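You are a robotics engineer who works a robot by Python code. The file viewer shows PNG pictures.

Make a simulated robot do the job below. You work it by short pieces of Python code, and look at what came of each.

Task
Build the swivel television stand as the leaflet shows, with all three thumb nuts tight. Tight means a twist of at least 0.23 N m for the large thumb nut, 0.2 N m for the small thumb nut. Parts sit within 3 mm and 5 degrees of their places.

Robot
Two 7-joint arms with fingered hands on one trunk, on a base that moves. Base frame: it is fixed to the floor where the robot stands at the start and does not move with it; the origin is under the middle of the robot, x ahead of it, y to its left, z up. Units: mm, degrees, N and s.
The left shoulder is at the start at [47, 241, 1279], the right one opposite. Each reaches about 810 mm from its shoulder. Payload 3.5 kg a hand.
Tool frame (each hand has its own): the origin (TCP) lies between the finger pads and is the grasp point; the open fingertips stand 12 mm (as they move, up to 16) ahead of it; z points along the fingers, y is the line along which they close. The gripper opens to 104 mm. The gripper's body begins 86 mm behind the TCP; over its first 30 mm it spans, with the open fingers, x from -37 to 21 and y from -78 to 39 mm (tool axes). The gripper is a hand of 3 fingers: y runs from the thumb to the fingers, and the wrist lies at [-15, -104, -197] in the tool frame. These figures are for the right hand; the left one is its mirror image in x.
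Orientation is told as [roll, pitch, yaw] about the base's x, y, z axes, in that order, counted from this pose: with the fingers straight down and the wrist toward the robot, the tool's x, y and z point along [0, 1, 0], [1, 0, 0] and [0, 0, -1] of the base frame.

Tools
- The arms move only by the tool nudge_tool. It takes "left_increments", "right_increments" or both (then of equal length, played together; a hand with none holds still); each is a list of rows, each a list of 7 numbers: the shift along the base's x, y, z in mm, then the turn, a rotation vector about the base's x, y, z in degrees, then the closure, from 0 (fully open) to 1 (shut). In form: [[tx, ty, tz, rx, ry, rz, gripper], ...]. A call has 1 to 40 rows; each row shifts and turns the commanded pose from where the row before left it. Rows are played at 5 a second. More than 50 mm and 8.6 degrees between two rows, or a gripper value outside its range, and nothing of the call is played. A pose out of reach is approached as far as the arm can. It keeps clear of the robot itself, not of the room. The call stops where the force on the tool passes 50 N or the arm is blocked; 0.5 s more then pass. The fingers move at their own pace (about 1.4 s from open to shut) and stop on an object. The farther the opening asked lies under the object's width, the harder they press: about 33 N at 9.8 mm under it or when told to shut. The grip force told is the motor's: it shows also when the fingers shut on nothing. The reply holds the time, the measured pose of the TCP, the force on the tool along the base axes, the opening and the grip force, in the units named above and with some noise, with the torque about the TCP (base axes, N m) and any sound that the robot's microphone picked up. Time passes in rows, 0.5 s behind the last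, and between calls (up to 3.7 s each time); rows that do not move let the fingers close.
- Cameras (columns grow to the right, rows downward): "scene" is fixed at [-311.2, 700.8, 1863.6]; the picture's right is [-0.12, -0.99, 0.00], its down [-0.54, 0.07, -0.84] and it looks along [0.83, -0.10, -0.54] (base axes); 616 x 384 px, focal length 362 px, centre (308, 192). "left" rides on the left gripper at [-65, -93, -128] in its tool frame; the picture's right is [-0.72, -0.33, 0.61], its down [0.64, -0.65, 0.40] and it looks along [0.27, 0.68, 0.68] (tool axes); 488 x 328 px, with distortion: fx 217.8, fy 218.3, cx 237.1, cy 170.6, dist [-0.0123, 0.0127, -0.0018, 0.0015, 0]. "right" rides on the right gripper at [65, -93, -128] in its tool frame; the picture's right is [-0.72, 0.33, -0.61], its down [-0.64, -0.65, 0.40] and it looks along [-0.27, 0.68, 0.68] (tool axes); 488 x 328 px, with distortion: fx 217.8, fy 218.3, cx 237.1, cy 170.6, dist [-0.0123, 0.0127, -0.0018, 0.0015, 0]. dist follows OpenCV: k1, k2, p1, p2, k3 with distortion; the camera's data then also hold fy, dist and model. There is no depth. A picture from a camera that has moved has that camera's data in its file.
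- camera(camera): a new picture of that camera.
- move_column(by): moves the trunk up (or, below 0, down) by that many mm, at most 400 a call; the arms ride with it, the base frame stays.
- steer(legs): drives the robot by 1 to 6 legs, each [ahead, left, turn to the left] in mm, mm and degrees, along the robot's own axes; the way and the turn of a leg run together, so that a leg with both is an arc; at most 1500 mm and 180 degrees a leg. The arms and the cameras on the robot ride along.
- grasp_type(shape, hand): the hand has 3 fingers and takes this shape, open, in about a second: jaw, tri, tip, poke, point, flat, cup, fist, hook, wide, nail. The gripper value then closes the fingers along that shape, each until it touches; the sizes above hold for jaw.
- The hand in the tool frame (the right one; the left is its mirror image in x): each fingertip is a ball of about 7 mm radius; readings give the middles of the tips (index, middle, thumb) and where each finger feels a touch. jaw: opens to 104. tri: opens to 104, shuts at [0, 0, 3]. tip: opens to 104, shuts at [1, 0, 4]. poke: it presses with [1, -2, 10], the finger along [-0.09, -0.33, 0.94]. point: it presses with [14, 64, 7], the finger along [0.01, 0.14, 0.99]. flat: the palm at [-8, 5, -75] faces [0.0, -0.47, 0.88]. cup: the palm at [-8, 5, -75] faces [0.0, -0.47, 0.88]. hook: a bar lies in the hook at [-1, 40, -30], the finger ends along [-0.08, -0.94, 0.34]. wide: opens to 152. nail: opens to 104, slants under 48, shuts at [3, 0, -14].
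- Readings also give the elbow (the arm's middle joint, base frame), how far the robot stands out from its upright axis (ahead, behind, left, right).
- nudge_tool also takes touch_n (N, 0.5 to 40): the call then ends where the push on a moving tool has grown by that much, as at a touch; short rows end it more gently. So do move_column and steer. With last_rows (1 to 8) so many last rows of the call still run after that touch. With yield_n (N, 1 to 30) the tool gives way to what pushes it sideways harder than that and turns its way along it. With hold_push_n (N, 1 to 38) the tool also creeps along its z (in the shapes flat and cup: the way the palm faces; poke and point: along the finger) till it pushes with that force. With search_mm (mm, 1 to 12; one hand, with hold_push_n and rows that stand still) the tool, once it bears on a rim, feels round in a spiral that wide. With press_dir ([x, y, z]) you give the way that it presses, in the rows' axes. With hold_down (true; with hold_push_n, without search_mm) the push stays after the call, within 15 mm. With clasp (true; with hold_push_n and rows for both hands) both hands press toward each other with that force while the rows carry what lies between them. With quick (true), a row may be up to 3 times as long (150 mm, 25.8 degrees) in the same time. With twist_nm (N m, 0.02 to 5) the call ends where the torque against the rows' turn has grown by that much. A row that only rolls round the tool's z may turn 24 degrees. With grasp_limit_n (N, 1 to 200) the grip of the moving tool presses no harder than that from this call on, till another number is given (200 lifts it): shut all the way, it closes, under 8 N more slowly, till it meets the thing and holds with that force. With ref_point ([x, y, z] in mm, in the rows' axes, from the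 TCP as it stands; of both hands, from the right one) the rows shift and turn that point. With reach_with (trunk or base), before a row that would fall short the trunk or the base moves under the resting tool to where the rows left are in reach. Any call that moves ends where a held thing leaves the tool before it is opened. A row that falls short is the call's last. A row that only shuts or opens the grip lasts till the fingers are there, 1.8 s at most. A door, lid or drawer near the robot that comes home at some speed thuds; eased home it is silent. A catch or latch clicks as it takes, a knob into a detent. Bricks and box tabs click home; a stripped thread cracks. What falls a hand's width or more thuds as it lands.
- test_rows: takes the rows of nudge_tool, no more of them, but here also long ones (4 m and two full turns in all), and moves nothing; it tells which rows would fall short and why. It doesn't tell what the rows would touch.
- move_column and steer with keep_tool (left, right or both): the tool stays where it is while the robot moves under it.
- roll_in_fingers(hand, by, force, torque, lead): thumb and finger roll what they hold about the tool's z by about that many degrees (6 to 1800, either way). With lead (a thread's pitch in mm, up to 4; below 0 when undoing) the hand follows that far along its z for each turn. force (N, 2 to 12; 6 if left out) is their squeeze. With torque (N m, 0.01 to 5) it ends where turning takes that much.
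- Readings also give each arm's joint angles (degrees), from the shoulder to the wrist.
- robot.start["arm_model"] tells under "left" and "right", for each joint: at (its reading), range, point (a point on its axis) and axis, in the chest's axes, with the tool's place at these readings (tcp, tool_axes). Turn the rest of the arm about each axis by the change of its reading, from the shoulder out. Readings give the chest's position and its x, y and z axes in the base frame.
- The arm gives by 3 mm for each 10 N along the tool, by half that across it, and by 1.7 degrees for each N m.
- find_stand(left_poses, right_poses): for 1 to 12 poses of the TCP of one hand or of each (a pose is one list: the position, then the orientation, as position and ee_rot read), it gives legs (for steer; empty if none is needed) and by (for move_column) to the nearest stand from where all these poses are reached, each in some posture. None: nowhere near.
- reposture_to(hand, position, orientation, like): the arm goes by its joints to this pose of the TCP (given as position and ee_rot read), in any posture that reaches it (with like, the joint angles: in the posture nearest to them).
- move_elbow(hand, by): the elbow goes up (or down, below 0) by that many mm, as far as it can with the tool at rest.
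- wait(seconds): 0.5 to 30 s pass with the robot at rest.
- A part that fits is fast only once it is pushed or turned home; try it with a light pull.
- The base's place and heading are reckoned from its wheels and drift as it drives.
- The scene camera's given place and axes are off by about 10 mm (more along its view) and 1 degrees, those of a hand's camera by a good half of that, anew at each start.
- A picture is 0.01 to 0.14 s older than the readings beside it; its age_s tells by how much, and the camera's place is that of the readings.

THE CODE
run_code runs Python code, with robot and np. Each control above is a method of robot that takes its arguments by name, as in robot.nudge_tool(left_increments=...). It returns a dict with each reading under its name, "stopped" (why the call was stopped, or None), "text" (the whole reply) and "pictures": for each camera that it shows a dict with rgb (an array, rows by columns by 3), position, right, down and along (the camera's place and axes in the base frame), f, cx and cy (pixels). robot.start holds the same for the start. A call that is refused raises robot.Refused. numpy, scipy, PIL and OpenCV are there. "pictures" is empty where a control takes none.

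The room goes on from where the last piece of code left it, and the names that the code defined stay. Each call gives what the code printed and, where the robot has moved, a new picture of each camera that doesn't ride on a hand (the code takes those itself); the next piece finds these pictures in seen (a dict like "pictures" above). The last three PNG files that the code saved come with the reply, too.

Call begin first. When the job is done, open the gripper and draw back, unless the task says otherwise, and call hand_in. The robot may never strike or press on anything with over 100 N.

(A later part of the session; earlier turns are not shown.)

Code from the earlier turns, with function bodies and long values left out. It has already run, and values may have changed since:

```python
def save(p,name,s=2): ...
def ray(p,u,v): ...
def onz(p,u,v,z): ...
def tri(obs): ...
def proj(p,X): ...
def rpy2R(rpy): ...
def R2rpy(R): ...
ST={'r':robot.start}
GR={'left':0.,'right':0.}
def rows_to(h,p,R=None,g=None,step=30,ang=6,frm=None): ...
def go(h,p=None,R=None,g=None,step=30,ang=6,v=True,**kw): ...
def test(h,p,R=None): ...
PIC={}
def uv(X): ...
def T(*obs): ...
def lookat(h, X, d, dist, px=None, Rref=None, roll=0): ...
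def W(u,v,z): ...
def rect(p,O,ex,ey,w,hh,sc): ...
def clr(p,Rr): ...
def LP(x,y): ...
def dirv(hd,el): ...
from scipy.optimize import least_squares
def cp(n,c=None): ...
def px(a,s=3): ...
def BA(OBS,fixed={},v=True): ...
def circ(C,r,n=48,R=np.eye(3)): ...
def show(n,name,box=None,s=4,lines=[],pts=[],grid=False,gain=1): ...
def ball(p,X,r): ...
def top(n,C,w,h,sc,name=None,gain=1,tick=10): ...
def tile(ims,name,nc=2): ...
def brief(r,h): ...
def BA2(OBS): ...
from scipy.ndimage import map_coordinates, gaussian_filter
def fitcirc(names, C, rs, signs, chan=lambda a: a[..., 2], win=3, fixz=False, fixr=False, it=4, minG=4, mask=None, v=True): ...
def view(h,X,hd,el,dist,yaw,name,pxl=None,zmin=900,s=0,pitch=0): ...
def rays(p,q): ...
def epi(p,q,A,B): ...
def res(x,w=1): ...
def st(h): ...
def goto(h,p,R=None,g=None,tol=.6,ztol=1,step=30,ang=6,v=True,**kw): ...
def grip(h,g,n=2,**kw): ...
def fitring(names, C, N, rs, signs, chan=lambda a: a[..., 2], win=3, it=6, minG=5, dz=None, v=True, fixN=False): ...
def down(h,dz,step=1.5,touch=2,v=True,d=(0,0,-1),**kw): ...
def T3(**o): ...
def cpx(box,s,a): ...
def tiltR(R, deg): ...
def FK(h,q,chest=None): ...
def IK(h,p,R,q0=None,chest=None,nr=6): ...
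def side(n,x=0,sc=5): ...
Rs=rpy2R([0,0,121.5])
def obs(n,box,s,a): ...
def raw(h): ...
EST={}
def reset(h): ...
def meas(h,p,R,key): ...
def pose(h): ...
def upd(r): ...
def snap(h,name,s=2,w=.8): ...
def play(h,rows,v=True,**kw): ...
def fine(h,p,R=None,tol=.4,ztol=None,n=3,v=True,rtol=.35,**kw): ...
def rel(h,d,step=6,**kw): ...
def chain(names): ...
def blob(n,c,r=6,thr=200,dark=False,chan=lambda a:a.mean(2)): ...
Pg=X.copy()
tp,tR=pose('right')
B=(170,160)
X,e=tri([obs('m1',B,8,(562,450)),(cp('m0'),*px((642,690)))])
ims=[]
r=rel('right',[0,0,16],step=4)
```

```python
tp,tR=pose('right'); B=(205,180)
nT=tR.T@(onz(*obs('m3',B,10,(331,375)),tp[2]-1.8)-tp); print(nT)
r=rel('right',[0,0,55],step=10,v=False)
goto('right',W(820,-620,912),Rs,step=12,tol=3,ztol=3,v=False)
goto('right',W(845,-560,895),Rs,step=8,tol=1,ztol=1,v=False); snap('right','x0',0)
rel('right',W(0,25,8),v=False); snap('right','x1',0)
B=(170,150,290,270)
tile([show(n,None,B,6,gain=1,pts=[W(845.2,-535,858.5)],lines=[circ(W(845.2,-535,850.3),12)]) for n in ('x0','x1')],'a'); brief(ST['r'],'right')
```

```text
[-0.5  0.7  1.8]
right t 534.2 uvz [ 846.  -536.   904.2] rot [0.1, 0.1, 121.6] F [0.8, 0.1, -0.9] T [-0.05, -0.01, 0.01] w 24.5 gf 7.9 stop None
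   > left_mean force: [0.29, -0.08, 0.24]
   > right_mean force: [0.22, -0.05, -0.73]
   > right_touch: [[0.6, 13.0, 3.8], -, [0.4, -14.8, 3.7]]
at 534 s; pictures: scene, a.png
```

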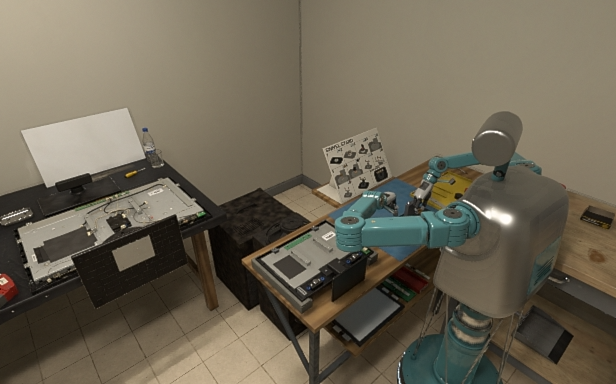

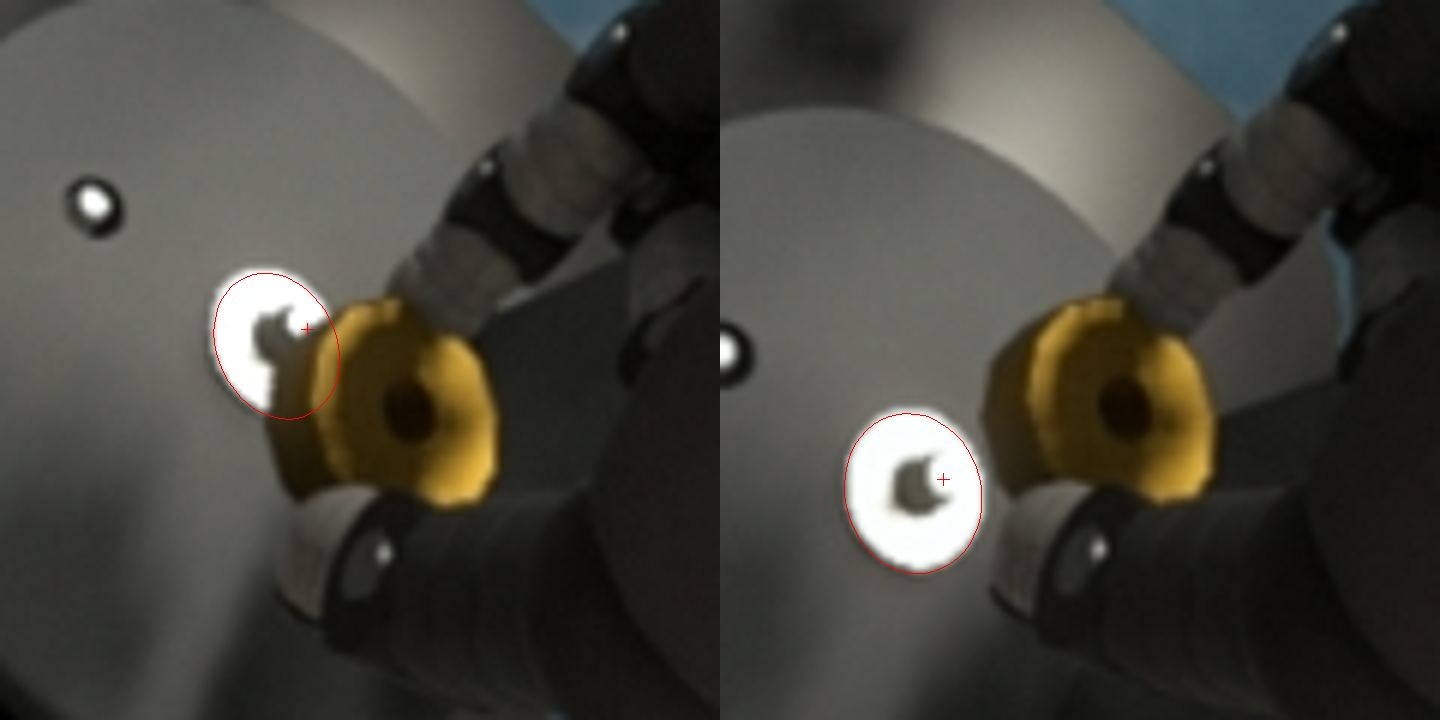

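```python
tp,tR=pose('right')
x=fitcirc(['x1'],W(845.2,-535,850.3),[12.3],[-1],chan=lambda a:a.mean(2),fixz=True); SX=x[:3].copy()
nT=tR.T@(onz(*obs('x1',B,6,(405,409)),tp[2]-1.8)-tp); print(nT)
SX[2]=858.5; Pt=SX-tR@(nT+[0,0,12])
rel('right',Pt+[0,0,4]-tp,step=5,touch_n=2)
r=down('right',10,step=.7,touch=2.5); snap('right','x2',0); brief(ST['r'],'right'); print(uv(pose('right')[0]),uv(Pt))
snap('left','q0',0,0)
tile([show('x2',None,(200,175,280,255),9,gain=1.3),show('q0',None,(270,110,350,190),9,gain=1.3)],'a')
```

```text
circle [ 845.2 -534.1  850.3] r [12.1] n 73 med 0.1
[-0.3 -0.2  1.8]
right t 535.9 uvz [ 844.4 -533.   875.2] rot [0.2, 0.1, 121.5] F [-0.1, -0.1, 0.1] T [0.01, 0.04, 0.03] w 24.0 gf 7.7 stop None
   > right_touch: [[-0.3, 13.8, 3.1], -, [1.6, -13.5, 3.1]]
   > right joints allow a turn about the tool's z of: [170.0, -160.0]
right t 539.0 uvz [ 843.4 -533.8  868.2] rot [0.1, 0.1, 121.6] F [-1.1, 1.3, -1.4] T [0.02, 0.03, -0.01] w 26.2 gf 8.1 stop stopped in row 13 (right hand): the force on the tool changed by as much as was asked; the commanded pose now lies on the row's line, as far along as the tool got
   > right_touch: [[0.6, 13.6, 4.0], -, [0.6, -15.1, 2.2]]
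   > right joints allow a turn about the tool's z of: [170.0, -160.0]
   > stopped in row 13 (right hand): the force on the tool changed by as much as was asked; the commanded pose now lies on the row's line, as far along as the tool got
right t 539.8 uvz [ 843.4 -533.8  868.3] rot [0.1, 0.1, 121.6] F [-0.4, 1.0, -2.7] T [-0.01, 0.0, -0.02] w 25.3 gf 8.2 stop None
   > left_mean force: [-0.19, 0.1, -0.33]
   > right_mean force: [-0.04, 0.63, -2.25]
   > right_touch: [[-0.4, 13.2, 4.7], -, [1.2, -13.7, 3.6]]
[ 844.4 -534.   868.4] [ 845.  -533.9  872.3]
at 540 s; pictures: scene, a.png
```

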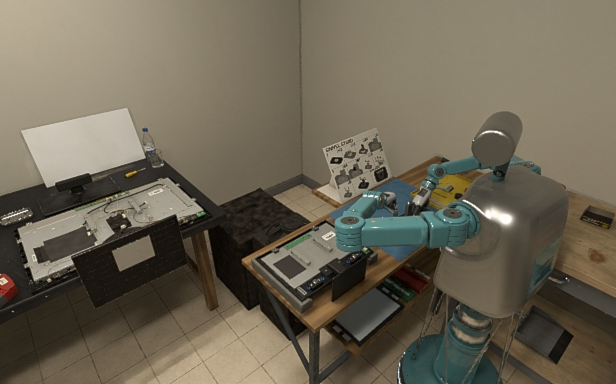

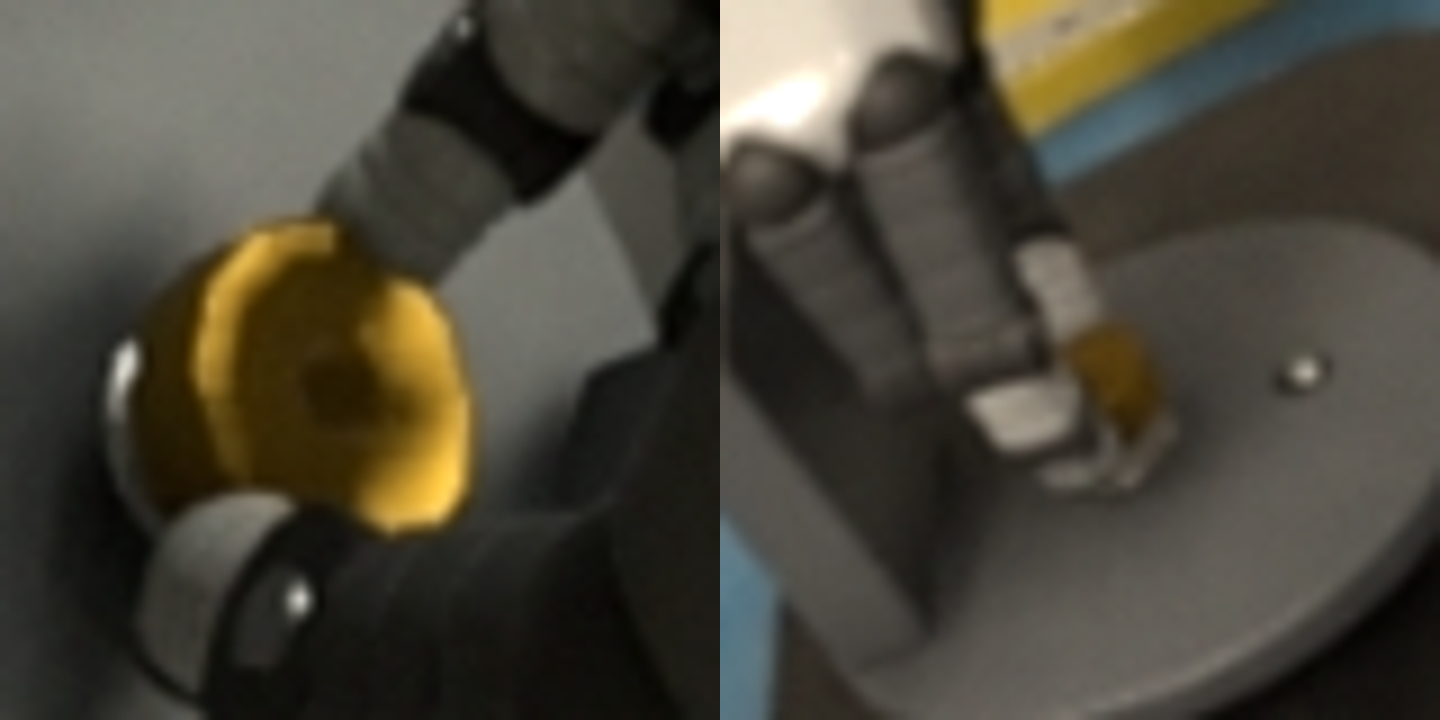

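```python
rel('right',[0,0,-.7],v=False)
def roll(h,**kw):
    r=robot.roll_in_fingers(hand=h,**kw); EST[h]['P']=EST[h]['P']+np.diag([.5,.5,30]); EST[h]['Pr']+=.1; upd(r); brief(r,h); print('   tips',r[h+'_fingertips'])
    GR[h]=float(np.clip(1-r[h+'_grip_width']/104,0,1)); return r
r=roll('right',by=180,force=6,torque=0.12,lead=1.25)
snap('right','x3',0); snap('left','q1',0,0)
tile([show('x3',None,(200,175,280,255),9,gain=1.3),show('q1',None,(270,110,350,190),9,gain=1.3)],'a')
```

```text
right t 552.8 uvz [ 843.1 -533.6  867.8] rot [0.1, 0.1, 121.6] F [-0.9, -0.2, -0.6] T [0.0, -0.01, 0.0] w 26.6 gf 0.0 stop None
   > fingers rolled: 183.0
   > strokes: 6
   tips [[9.3, 19.7, 4.1], [-7.6, -3.0, -50.5], [-8.8, -21.1, 2.1]]
at 554 s; pictures: scene, a.png
```

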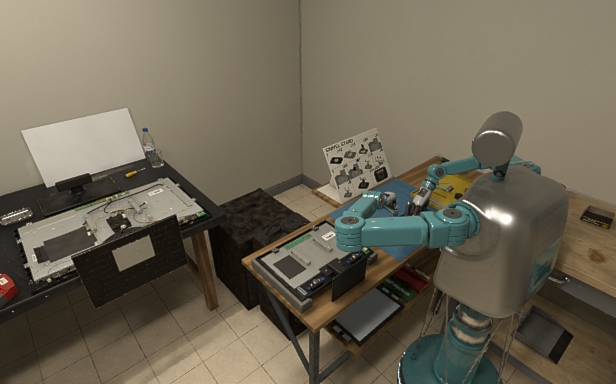

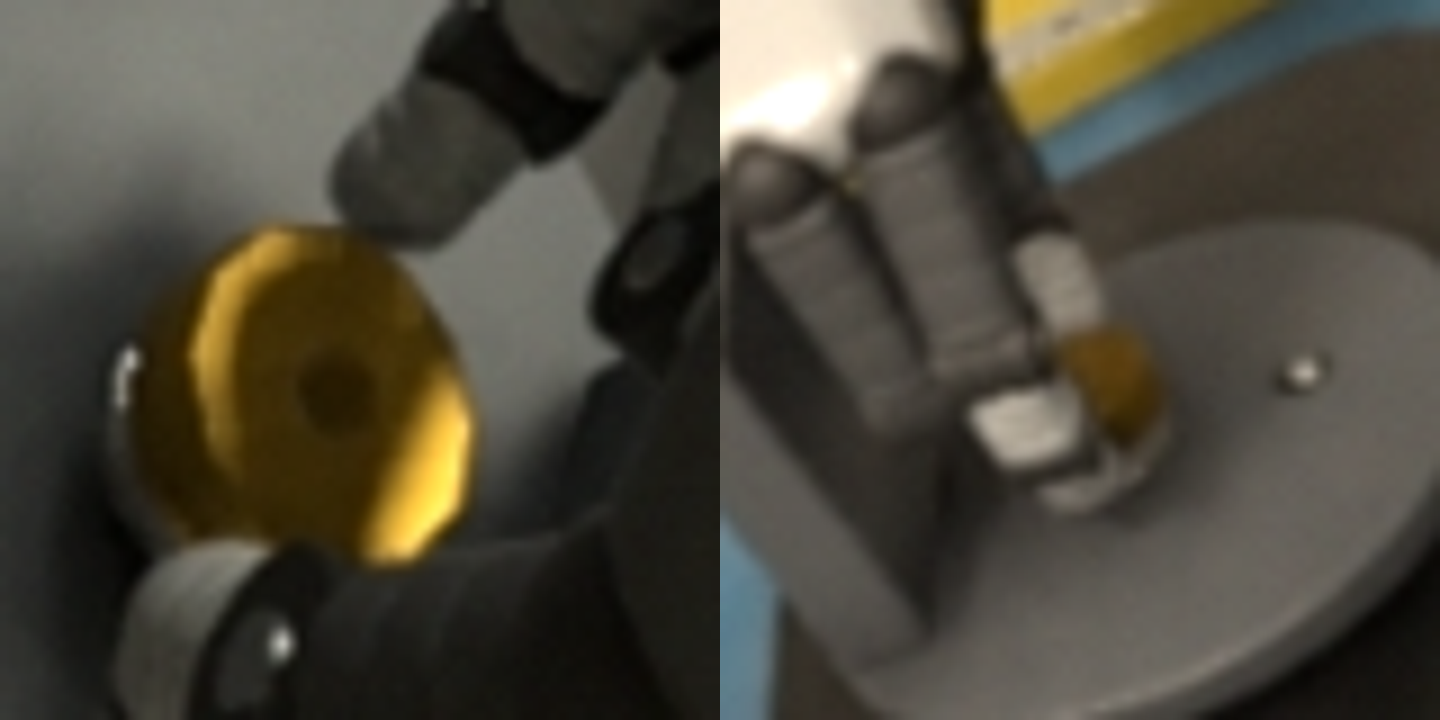

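```python
rel('right',[0,0,-1.5],v=False)
r=roll('right',by=900,force=6,torque=0.12,lead=1.25)
snap('right','x4',0); snap('left','q2',0,0)
tile([show('x4',None,(200,175,280,255),9,gain=1.3),show('q2',None,(270,110,350,190),9,gain=1.3)],'a')
```

```text
right t 635.3 uvz [ 846.4 -533.6  859.6] rot [-0.9, -0.6, -42.3] F [-0.6, -0.3, 1.0] T [-0.02, 0.01, -0.01] w 99.0 gf 0.0 stop None
   > left_mean force: [0.06, 0.01, 0.07]
   > right_mean force: [-0.09, 0.05, 0.06]
   > fingers rolled: 170.0
   > strokes: 5
   tips [[0.2, 57.9, 1.6], [-9.1, -3.3, -47.8], [0.4, -59.9, 2.2]]
at 636 s; pictures: scene, a.png
```

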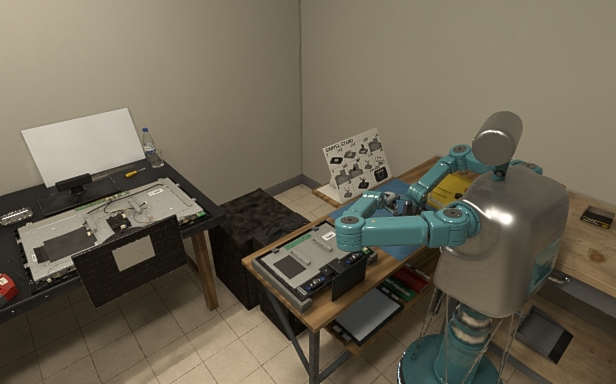

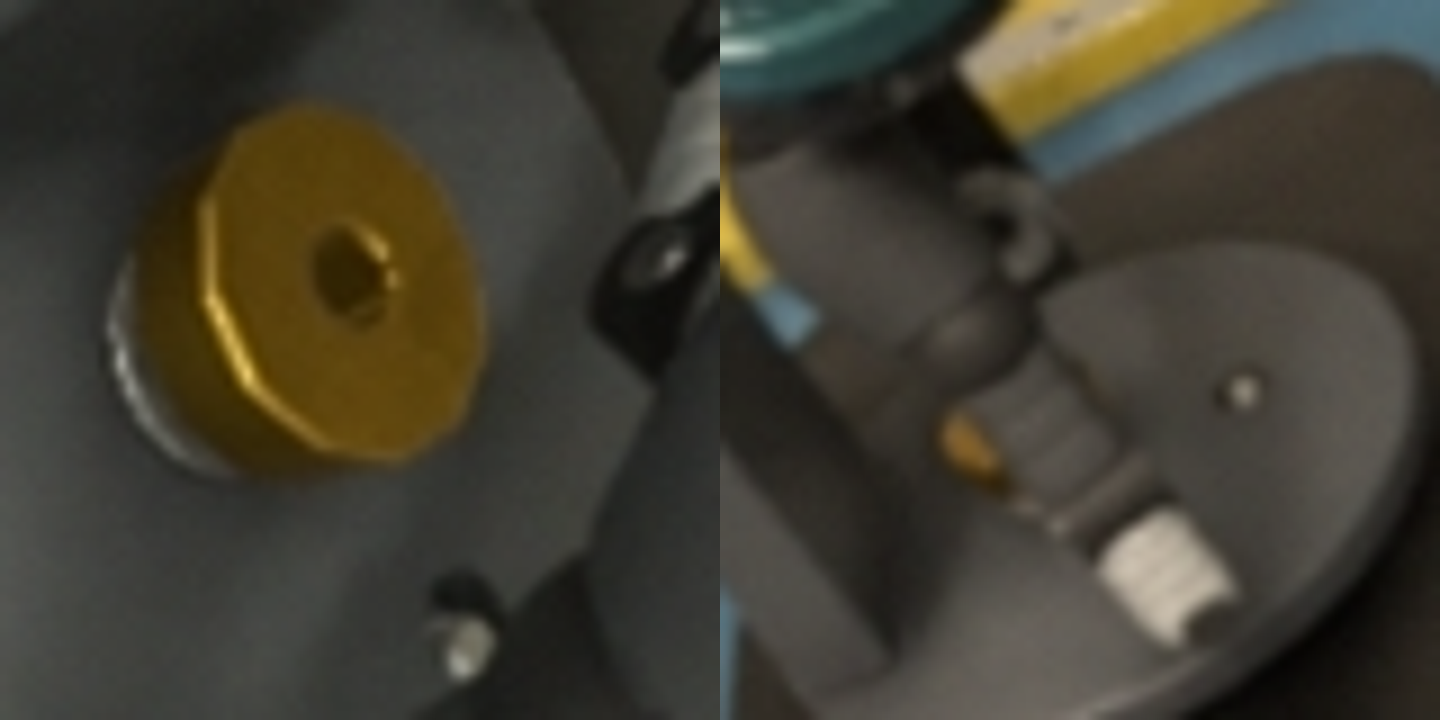

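```python
print(r['text']); save(PIC['x4'],'x4.png',3); save(PIC['q2'],'q2.png',3)
tile([show('q1',None,s=2),show('q2',None,s=2)],'a',1)
```

```text
time_s: 635.3
left_position: [894.6, 223.6, 980.7]
left_ee_rot: [-5.9, -20.3, -35.0]
left_force: [-0.7, 0.3, -0.4]
left_mean force: [0.06, 0.01, 0.07]
left_wrist_torque: [-0.01, -0.04, -0.02]
left_grip_width: 0.1
left_grip_force: 0.0
left_shape: fist
left_fingertips: [[-5.0, -6.2, -56.8], [9.7, -7.2, -56.8], [-19.6, 17.7, -19.3]]
left_joint angles: [91.8, 57.0, -97.5, 123.7, 89.9, -24.5, -4.7]
left_elbow: [542.2, 485.5, 1172.8]
right_position: [999.4, 48.4, 859.6]
right_ee_rot: [-0.9, -0.6, -42.3]
right_force: [-0.6, -0.3, 1.0]
right_mean force: [-0.09, 0.05, 0.06]
right_wrist_torque: [-0.02, 0.01, -0.01]
right_grip_width: 99.0
right_grip_force: 0.0
right_shape: tip
right_fingertips: [[0.2, 57.9, 1.6], [-9.1, -3.3, -47.8], [0.4, -59.9, 2.2]]
right_joint angles: [89.9, 16.5, -108.4, 106.1, 68.8, -109.5, 166.4]
right_elbow: [1041.6, -120.7, 1147.2]
trunk travel left (down, up): [-292.0, 462.0]
robot x, y, heading: [574.8, -57.3, 31.8]
stands out: [468.0, 240.0, 542.0, 361.0]
chest position: [615.7, -29.7, 1198.1]
chest axes: [[0.8429, 0.5212, -0.1334], [-0.5259, 0.8505, 0.0], [0.1135, 0.0702, 0.9911]]
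fingers rolled: 170.0
strokes: 5
at 636 s; pictures: x4.png, q2.png, a.png
```

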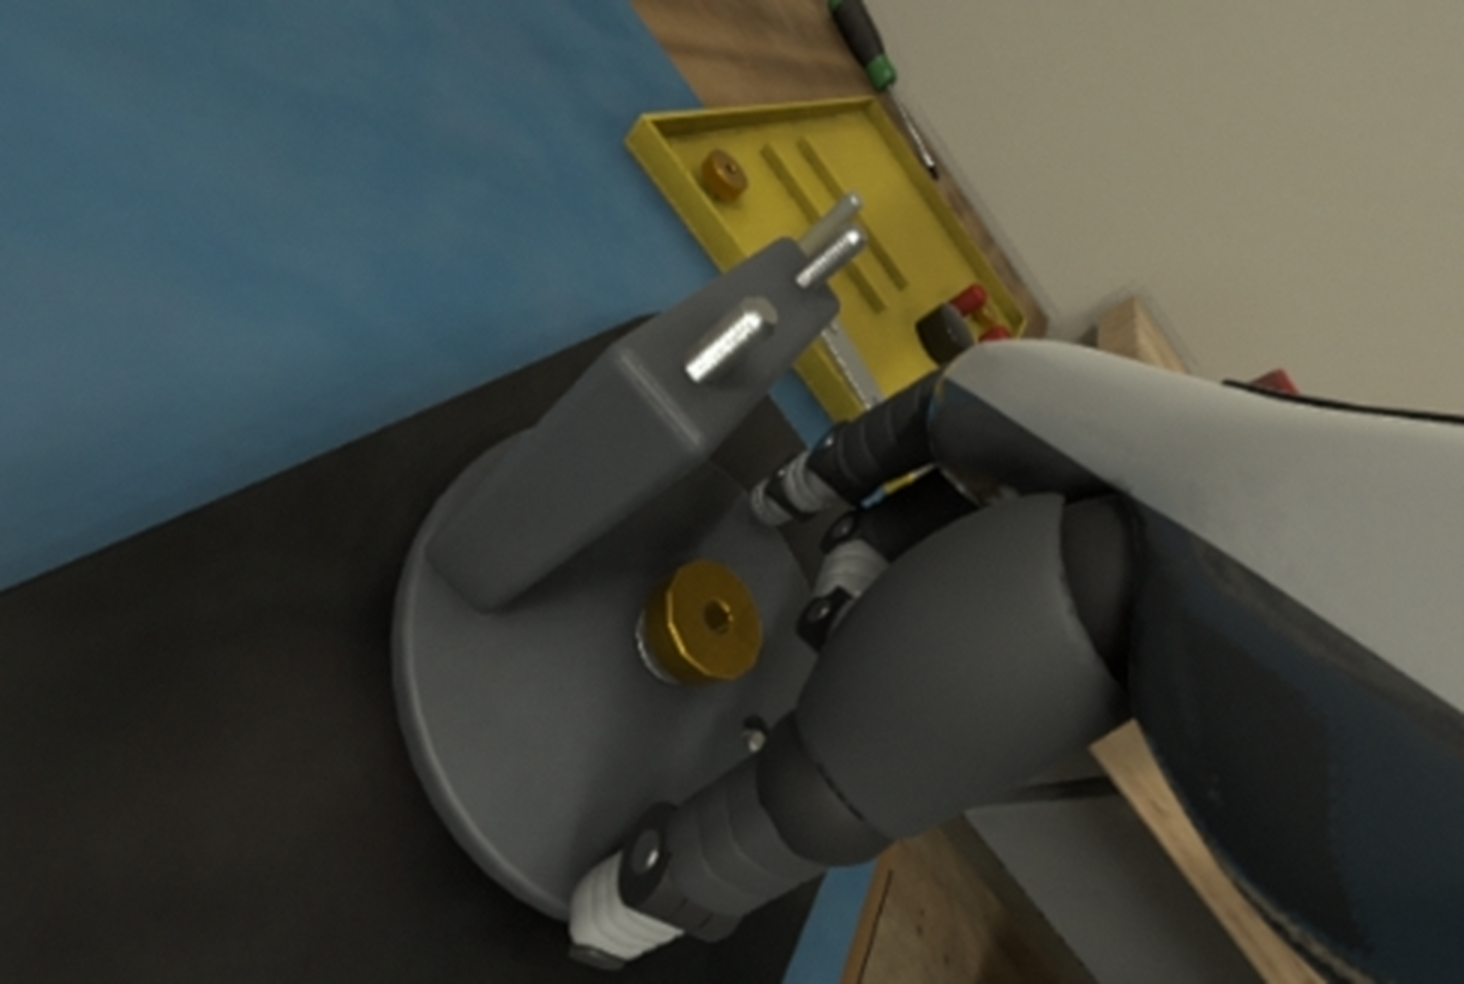

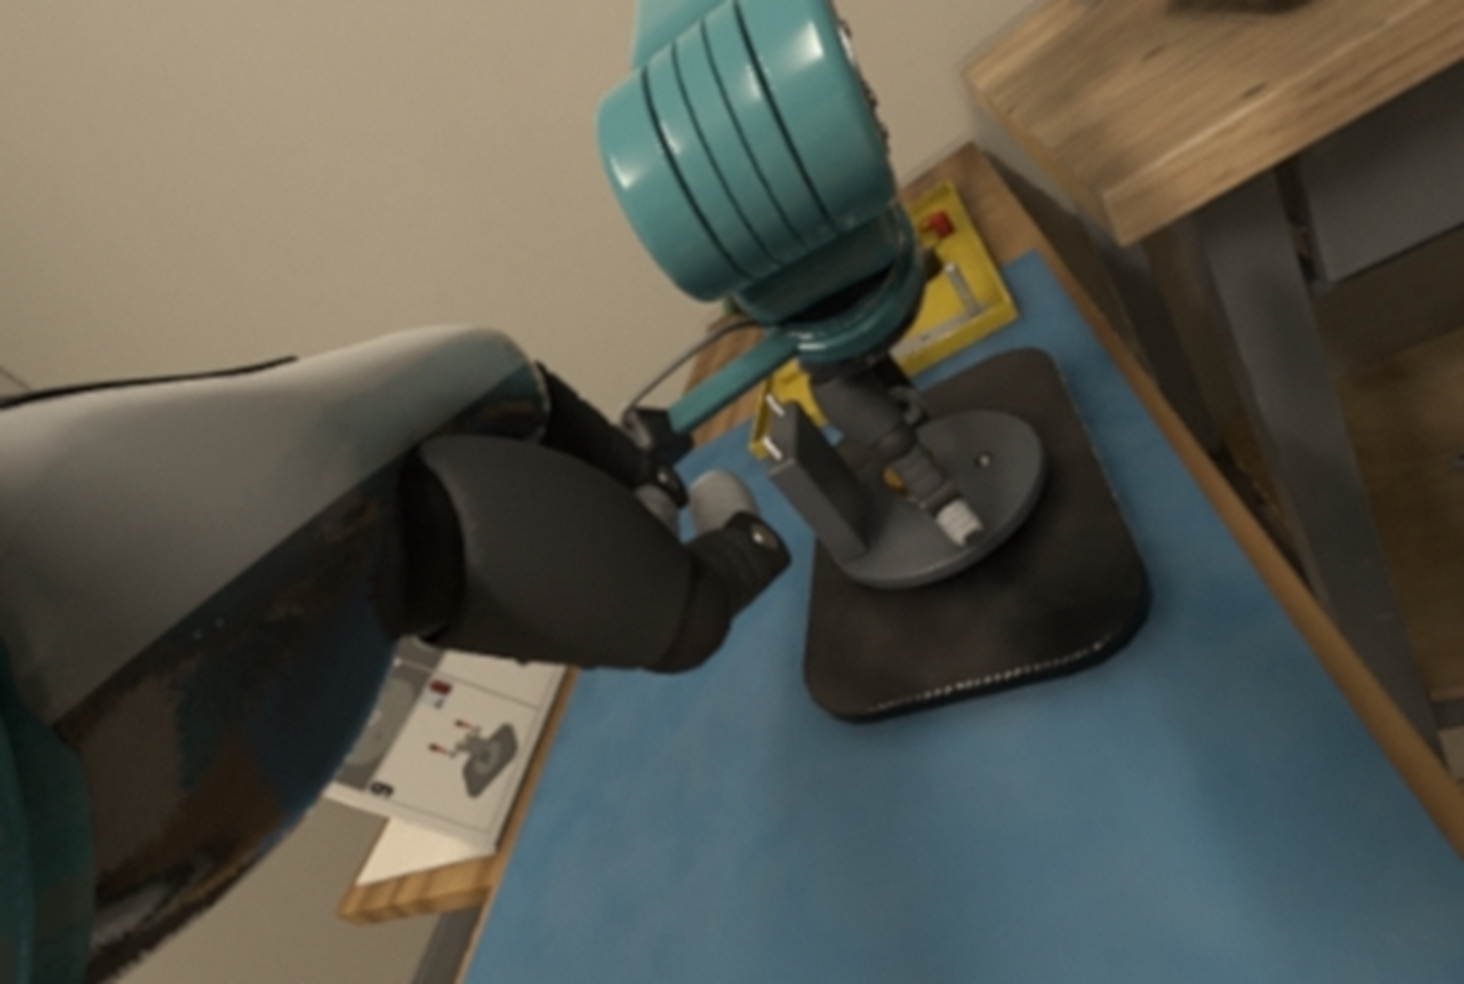

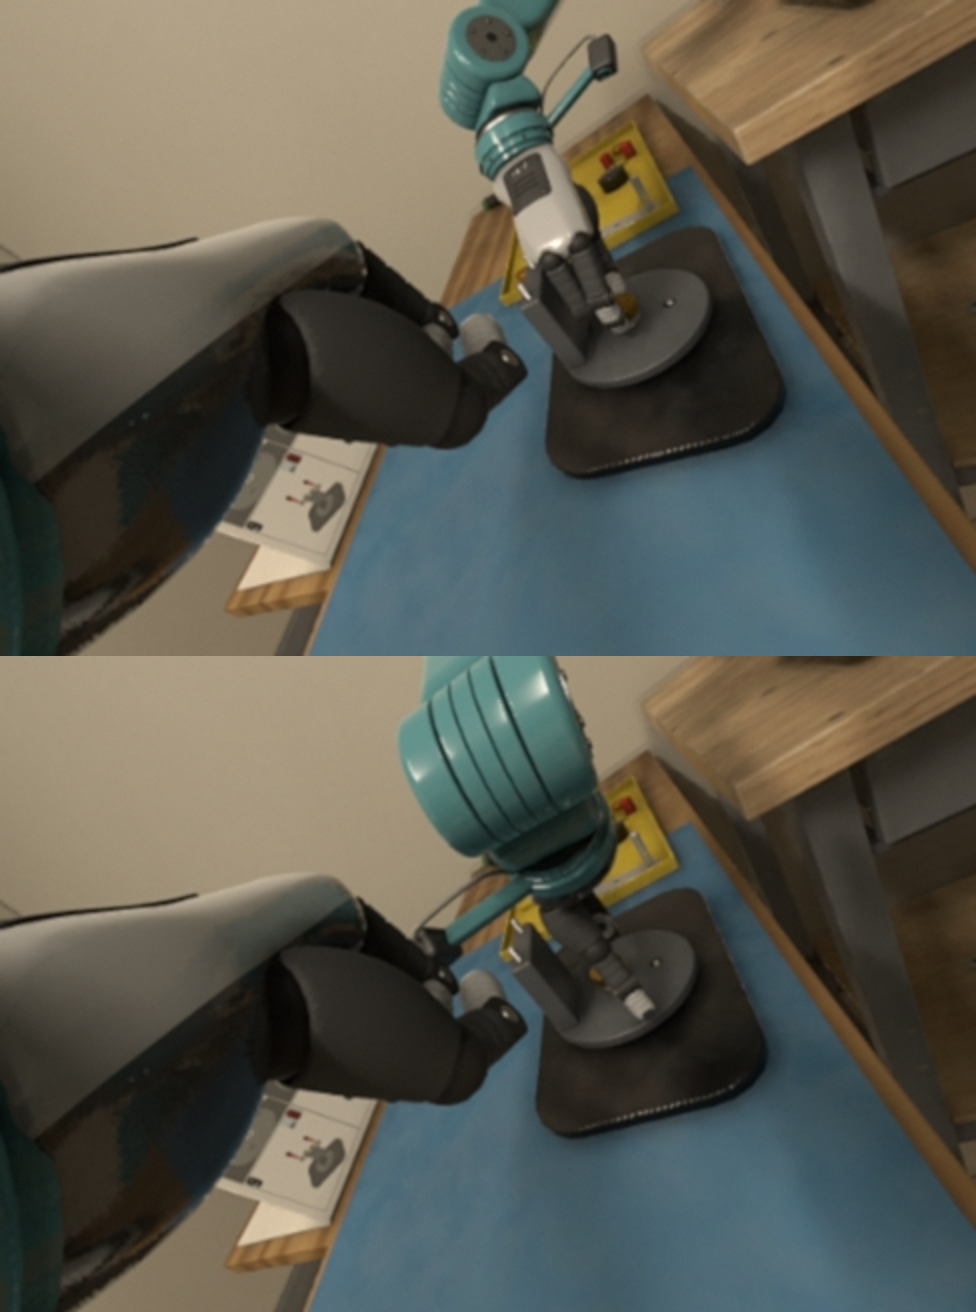

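```python
reset('right'); GR['right']=0
rel('right',[0,0,25],step=5,touch_n=4)
test('right',pose('right')[0]+W(-10,-30,80),rpy2R([0,0,-30]))
```

```text
right t 637.8 uvz [ 849.  -533.3  887.3] rot [-0.8, -0.6, -42.3] F [-0.3, 0.0, 0.3] T [-0.01, -0.02, 0.01] w 99.0 gf 0.0 stop None
   > right joints allow a turn about the tool's z of: [10.0, -130.0]
every row is in reach
right fingertips at the last pose, as now bent (base frame): [[1060.0, -10.0, 963.0], [1002.0, 13.0, 1014.0], [959.0, 48.0, 963.0]]
at 638 s; pictures: scene
```

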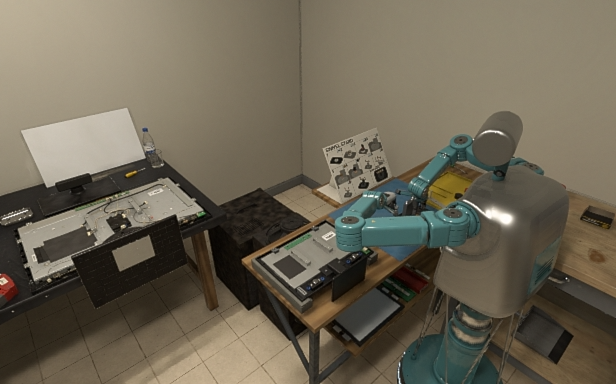

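```python
go('right',pose('right')[0]+W(-10,-20,85),rpy2R([0,0,-38]),step=12,g=.55)
go('right',W(850,-600,980),rpy2R([0,0,35]),step=15,ang=5)
DC=W(857,-533,849)
view('right',DC,30,85,230,35,'k0',zmin=955,s=3)
go('right',W(810,-620,975),rpy2R([0,0,60]),v=False)
view('right',DC,85,28,250,75,'k1',zmin=880,s=0,pxl=(170,150))
tile([top('k0',DC,200,200,4,gain=1.5),show('k1',None,(130,110,210,190),10,gain=1.5)],'a')
```

```text
right t 639.9 uvz [ 837.7 -552.7  971.2] rot [-0.2, -0.1, -38.1] F [0.0, -0.2, 0.1] T [-0.03, -0.01, -0.01] w 46.7 gf 0.0 stop None
   > right joints allow a turn about the tool's z of: [10.0, -120.0]
right t 644.0 uvz [ 851.9 -601.   978.4] rot [-0.2, 0.1, 34.8] F [-0.2, 0.4, 0.1] T [-0.01, 0.0, -0.02] w 46.7 gf 0.1 stop None
   > right joints allow a turn about the tool's z of: [90.0, -240.0]
at 651 s; pictures: scene, k0.png, a.png
```

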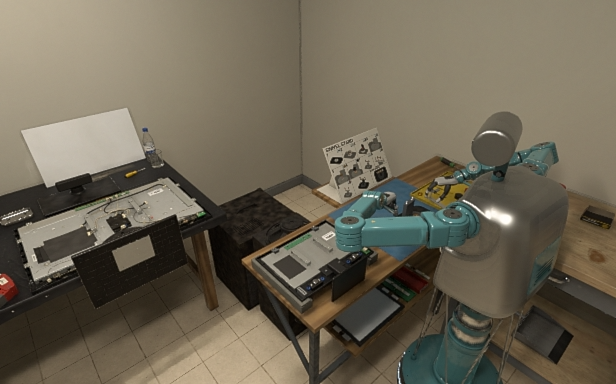

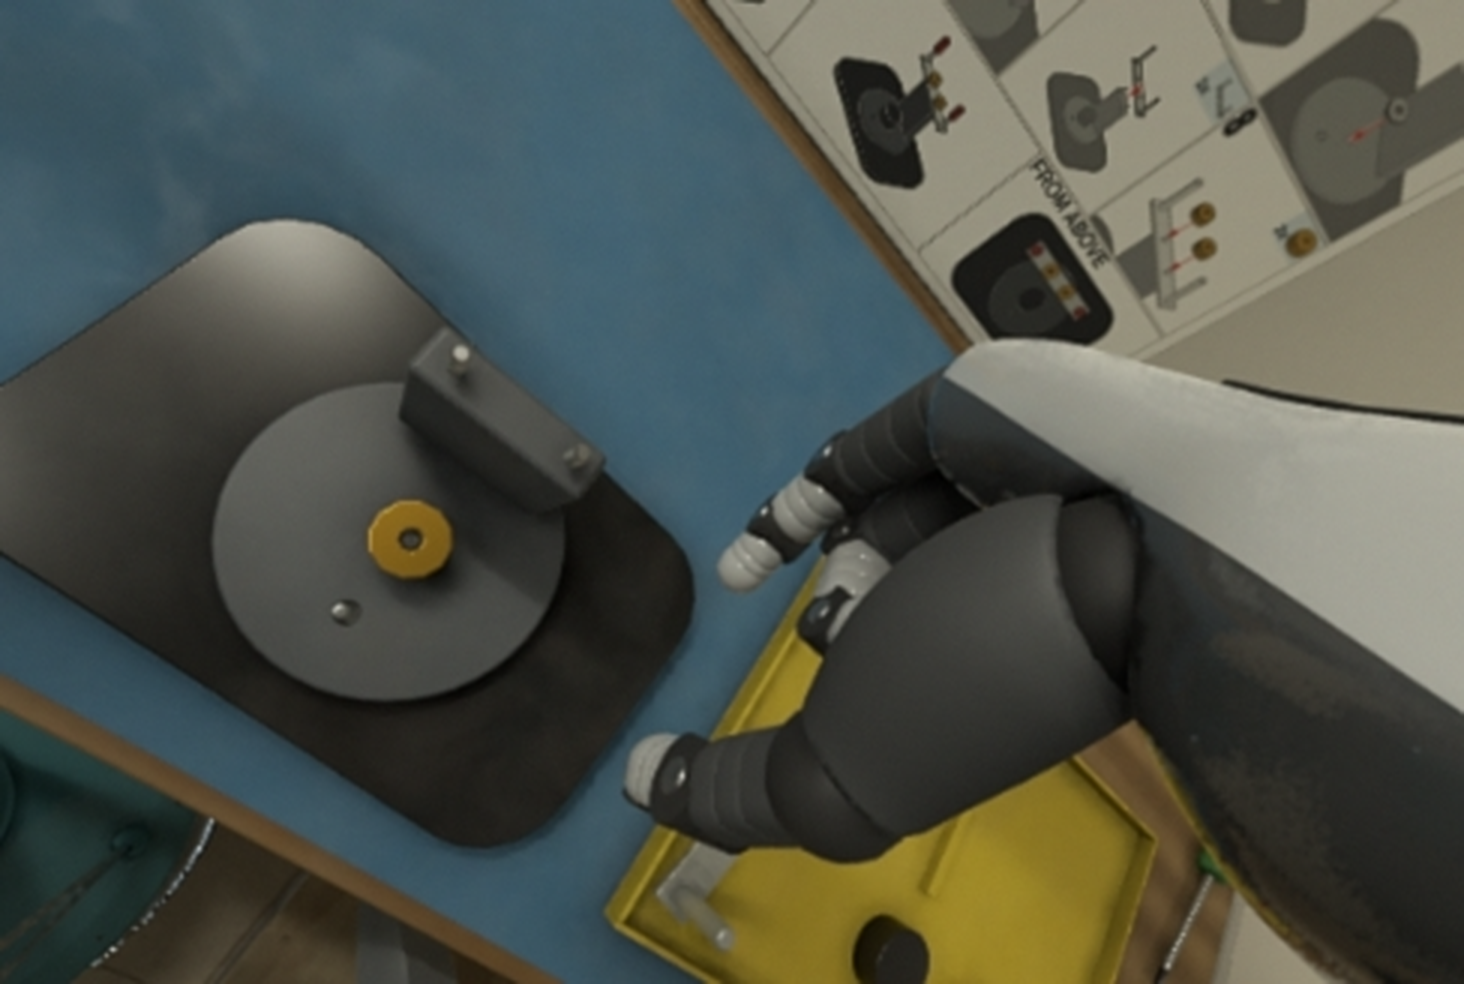

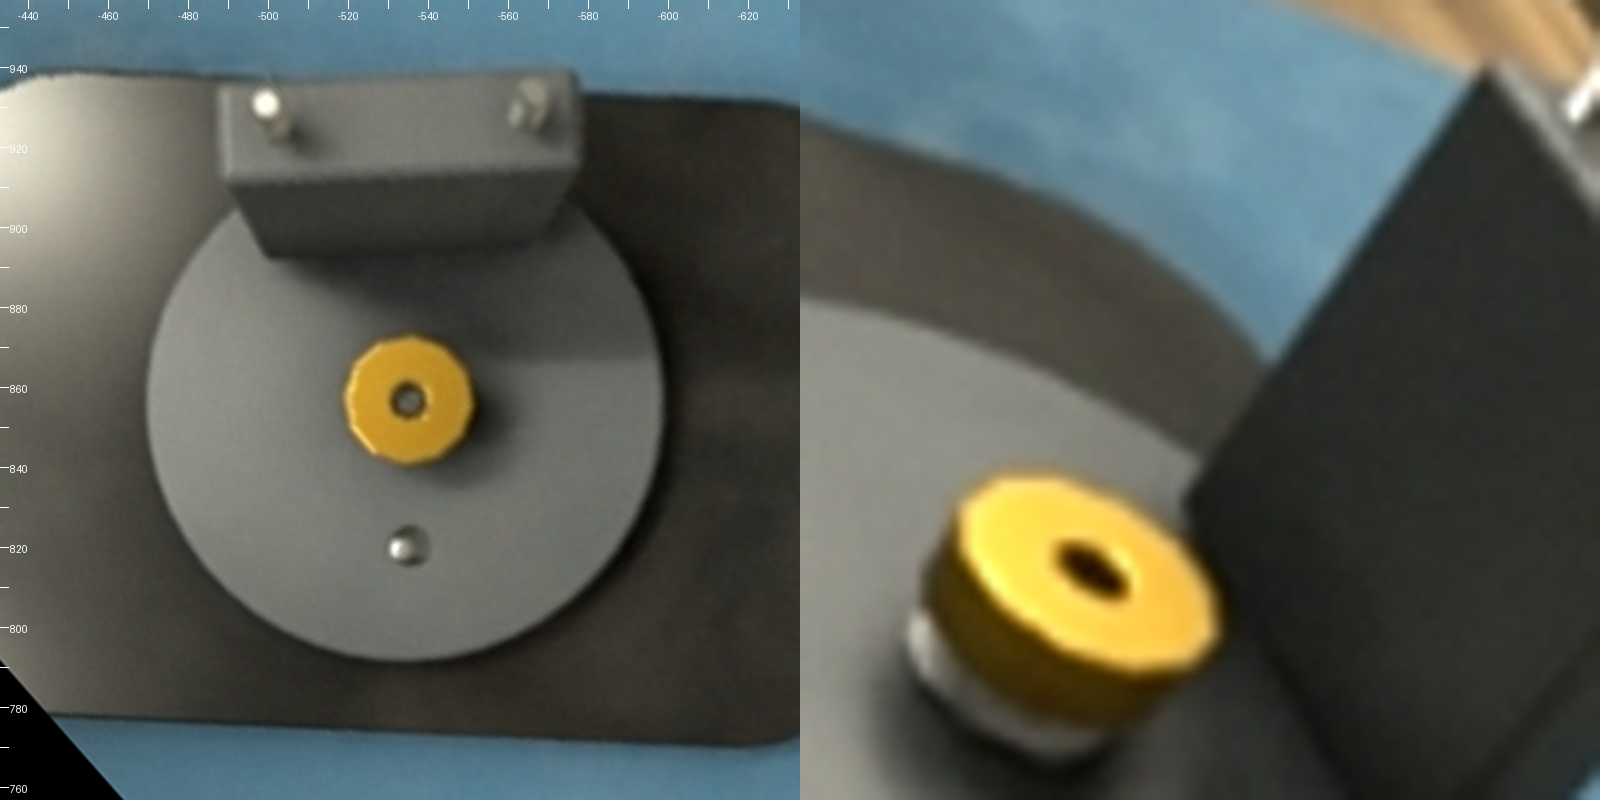

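```python
def fitline(n,A,B_,sg,chan=lambda a:a.mean(2),win=4,it=3,ns=40):
    # edge in a horizontal plane from A to B; sg=+1 if brightness rises toward the left of A->B
    p=cp(n); im=gaussian_filter(chan(PIC[n]['rgb'].astype(float)),.5); A=np.array(A,float);B_=np.array(B_,float)
    for _ in range(it):
        d=(B_-A)/np.linalg.norm(B_-A); nn=np.array([-d[1],d[0],0]); s_=np.linspace(0,1,ns); t=np.arange(-win,win+.01,.05)
        X=A+s_[:,None,None]*(B_-A)+t[None,:,None]*nn
        f=lambda X:map_coordinates(im,proj(p,X.reshape(-1,3)).T[::-1],order=3,mode='nearest').reshape(X.shape[:2])
        g=sg*(f(X+.6*nn)-f(X-.6*nn)); o=t[g.argmax(1)]
        s=least_squares(lambda x:x[0]+(x[1]-x[0])*s_-o,[0,0],loss='cauchy',f_scale=.3); A=A+nn*s.x[0];B_=B_+nn*s.x[1]; win=max(1.5,win*.6)
    d=uv(B_-A); return np.degrees(np.arctan2(d[1],d[0])),A,B_,np.median(abs(s.fun))
def headings(n,C):
    c=uv(C); out=[]
    a=fitline(n,W(c[0]-72,c[1]+75,836),W(c[0]-79,c[1]-75,836),-1,chan=lambda a:a[...,2],win=8)
    b=fitline(n,W(c[0]+37.5,c[1]+26,925),W(c[0]+37.5,c[1]-26,925),1,win=5)
    print('base',round(a[0]+90,2),uv(a[1]),round(a[3],2),'neck',round(b[0]+90,2),uv(b[1]),round(b[3],2),'diff',round(b[0]-a[0],2)); return a[0]+90,b[0]+90
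x=fitcirc(['k0'],W(856,-534,849),[64],[-1],chan=lambda a:a.mean(2),fixz=True); DC=x[:3]
headings('k0',DC)
X,e=tri([(cp('k0'),*px((410,539))),obs('k1',(130,110),10,(1093-800,572))]); print('nut top',uv(X),e)
go('right',W(830,-600,985),rpy2R([0,0,45]),v=False)
upd(robot.grasp_type(shape='poke',hand='right')); GR['right']=0
go('left',W(860,-290,990),v=False)
Rk=rpy2R([0,0,35]); tipT=np.array([1.9,-.3,3.4])
goto('right',W(902,-482,975)-Rk@tipT,Rk,tol=2,ztol=2,v=False)
goto('right',W(902,-484,917)-Rk@tipT,Rk,tol=.5,ztol=1,step=6,touch_n=3); print(ST['r']['right_fingertips'])
snap('right','y0',3)
```

```text
circle [ 856.5 -534.1  849. ] r [64.5] n 57 med 0.1
base -10.21 [ 792.8 -459.5  836. ] 1.41 neck 2.64 [ 892.2 -508.1  925. ] 0.08 diff 12.86
nut top [ 855.3 -534.3  866.6] [0.3 0.3]
right t 662.0 uvz [ 901.5 -485.5  920.4] rot [0.2, 0.0, 35.0] F [0.4, 1.1, 0.8] T [0.01, -0.03, 0.03] w 0.2 gf 0.0 stop None
   > right joints allow a turn about the tool's z of: [100.0, -50.0]
   fine 3 err [-0.2  0.1  0. ]
[[2.0, -0.2, 2.9], [-9.1, -3.7, -47.3], [6.6, -3.1, -40.5]]
at 663 s; pictures: scene, y0.png
```

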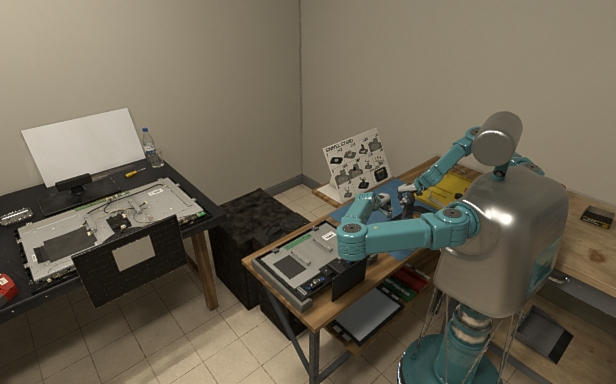

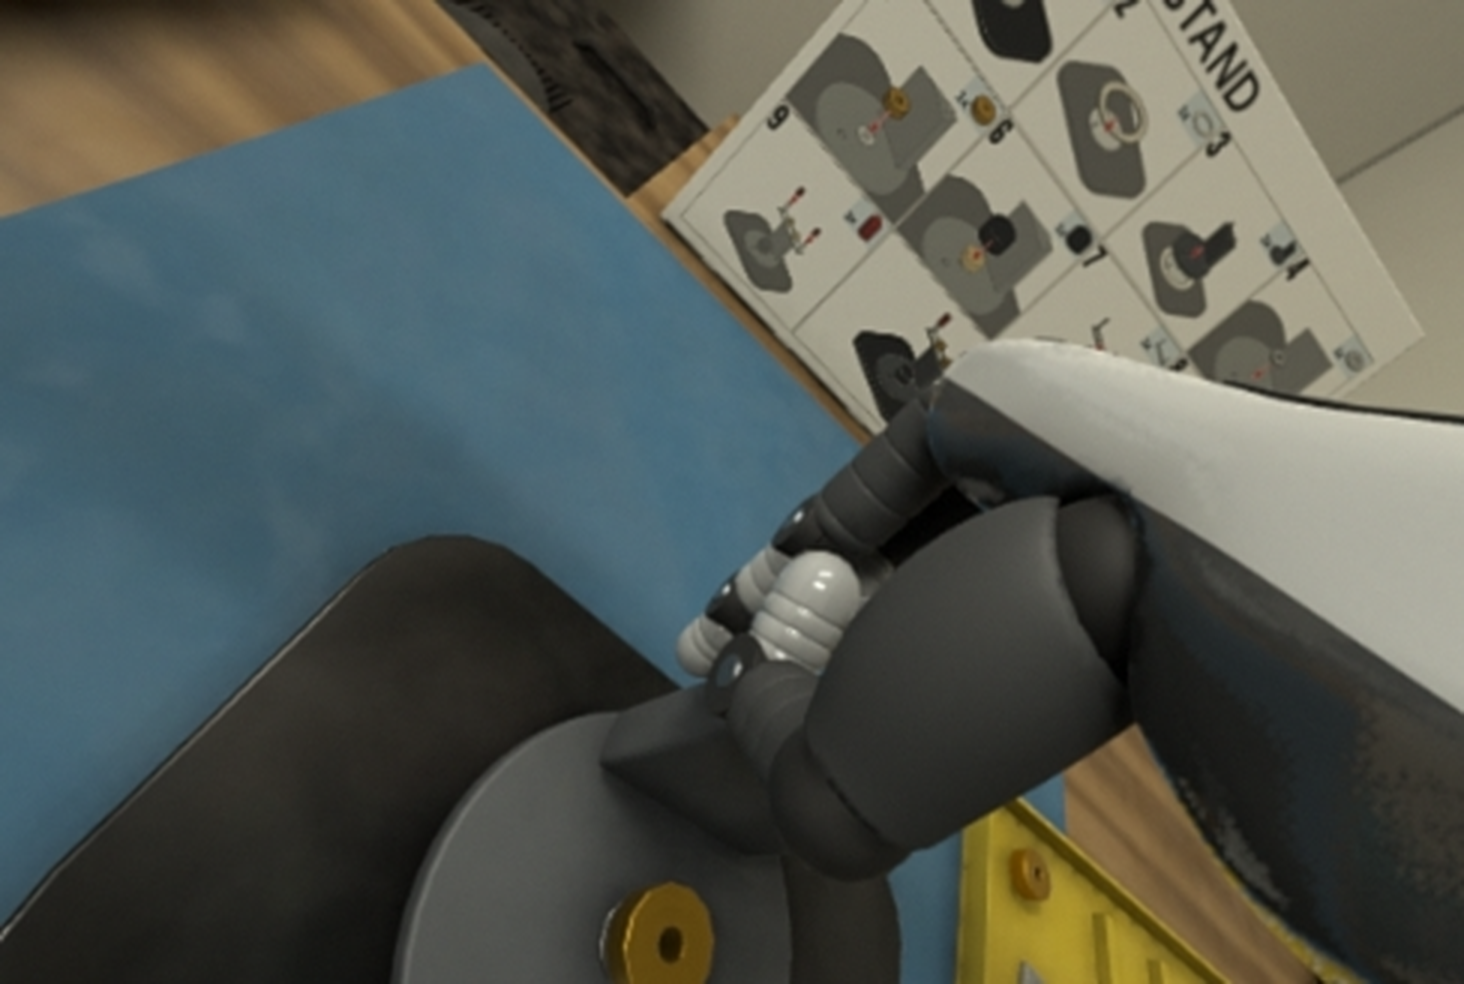

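```python
def basehd(n,C):
    c=uv(C); a=fitline(n,W(c[0]-82,c[1]+75,836),W(c[0]-88,c[1]-75,836),-1,chan=lambda a:a[...,2],win=6); print('base',round(a[0]+90,2),uv(a[1]),round(a[3],2)); return a[0]+90
basehd('k0',DC)
ims=[top('y0',W(885,-520,849),100,70,7,gain=2)]
r=rel('right',W(0,-8,0),step=1,touch_n=4,v=False); snap('right','y1',0); brief(ST['r'],'right'); ims.append(top('y1',W(885,-520,849),100,70,7,gain=2))
r=rel('right',W(0,-3,0),step=.6,touch_n=4,v=False); snap('right','y2',0); brief(ST['r'],'right'); ims.append(top('y2',W(885,-520,849),100,70,7,gain=2))
tile(ims,'a')
```

```text
base -2.6 [ 774.3 -459.1  836. ] 0.06
right t 665.6 uvz [ 903.9 -494.1  921. ] rot [0.2, 0.0, 35.0] F [-0.5, 0.8, 0.9] T [0.0, -0.01, 0.03] w 0.2 gf 0.0 stop None
   > left_mean force: [0.32, -0.15, 0.14]
   > right_mean force: [-0.13, 0.21, 0.14]
right t 667.6 uvz [ 903.4 -497.   919.5] rot [0.2, 0.0, 35.0] F [-0.5, -0.4, 0.7] T [0.02, -0.01, -0.01] w 0.2 gf 0.2 stop None
   > left_mean force: [0.43, -0.13, 0.17]
   > right_mean force: [-0.6, 0.45, -0.28]
   > right_touch: [[-4.4, 0.1, 3.3], -, -]
at 668 s; pictures: scene, a.png
```

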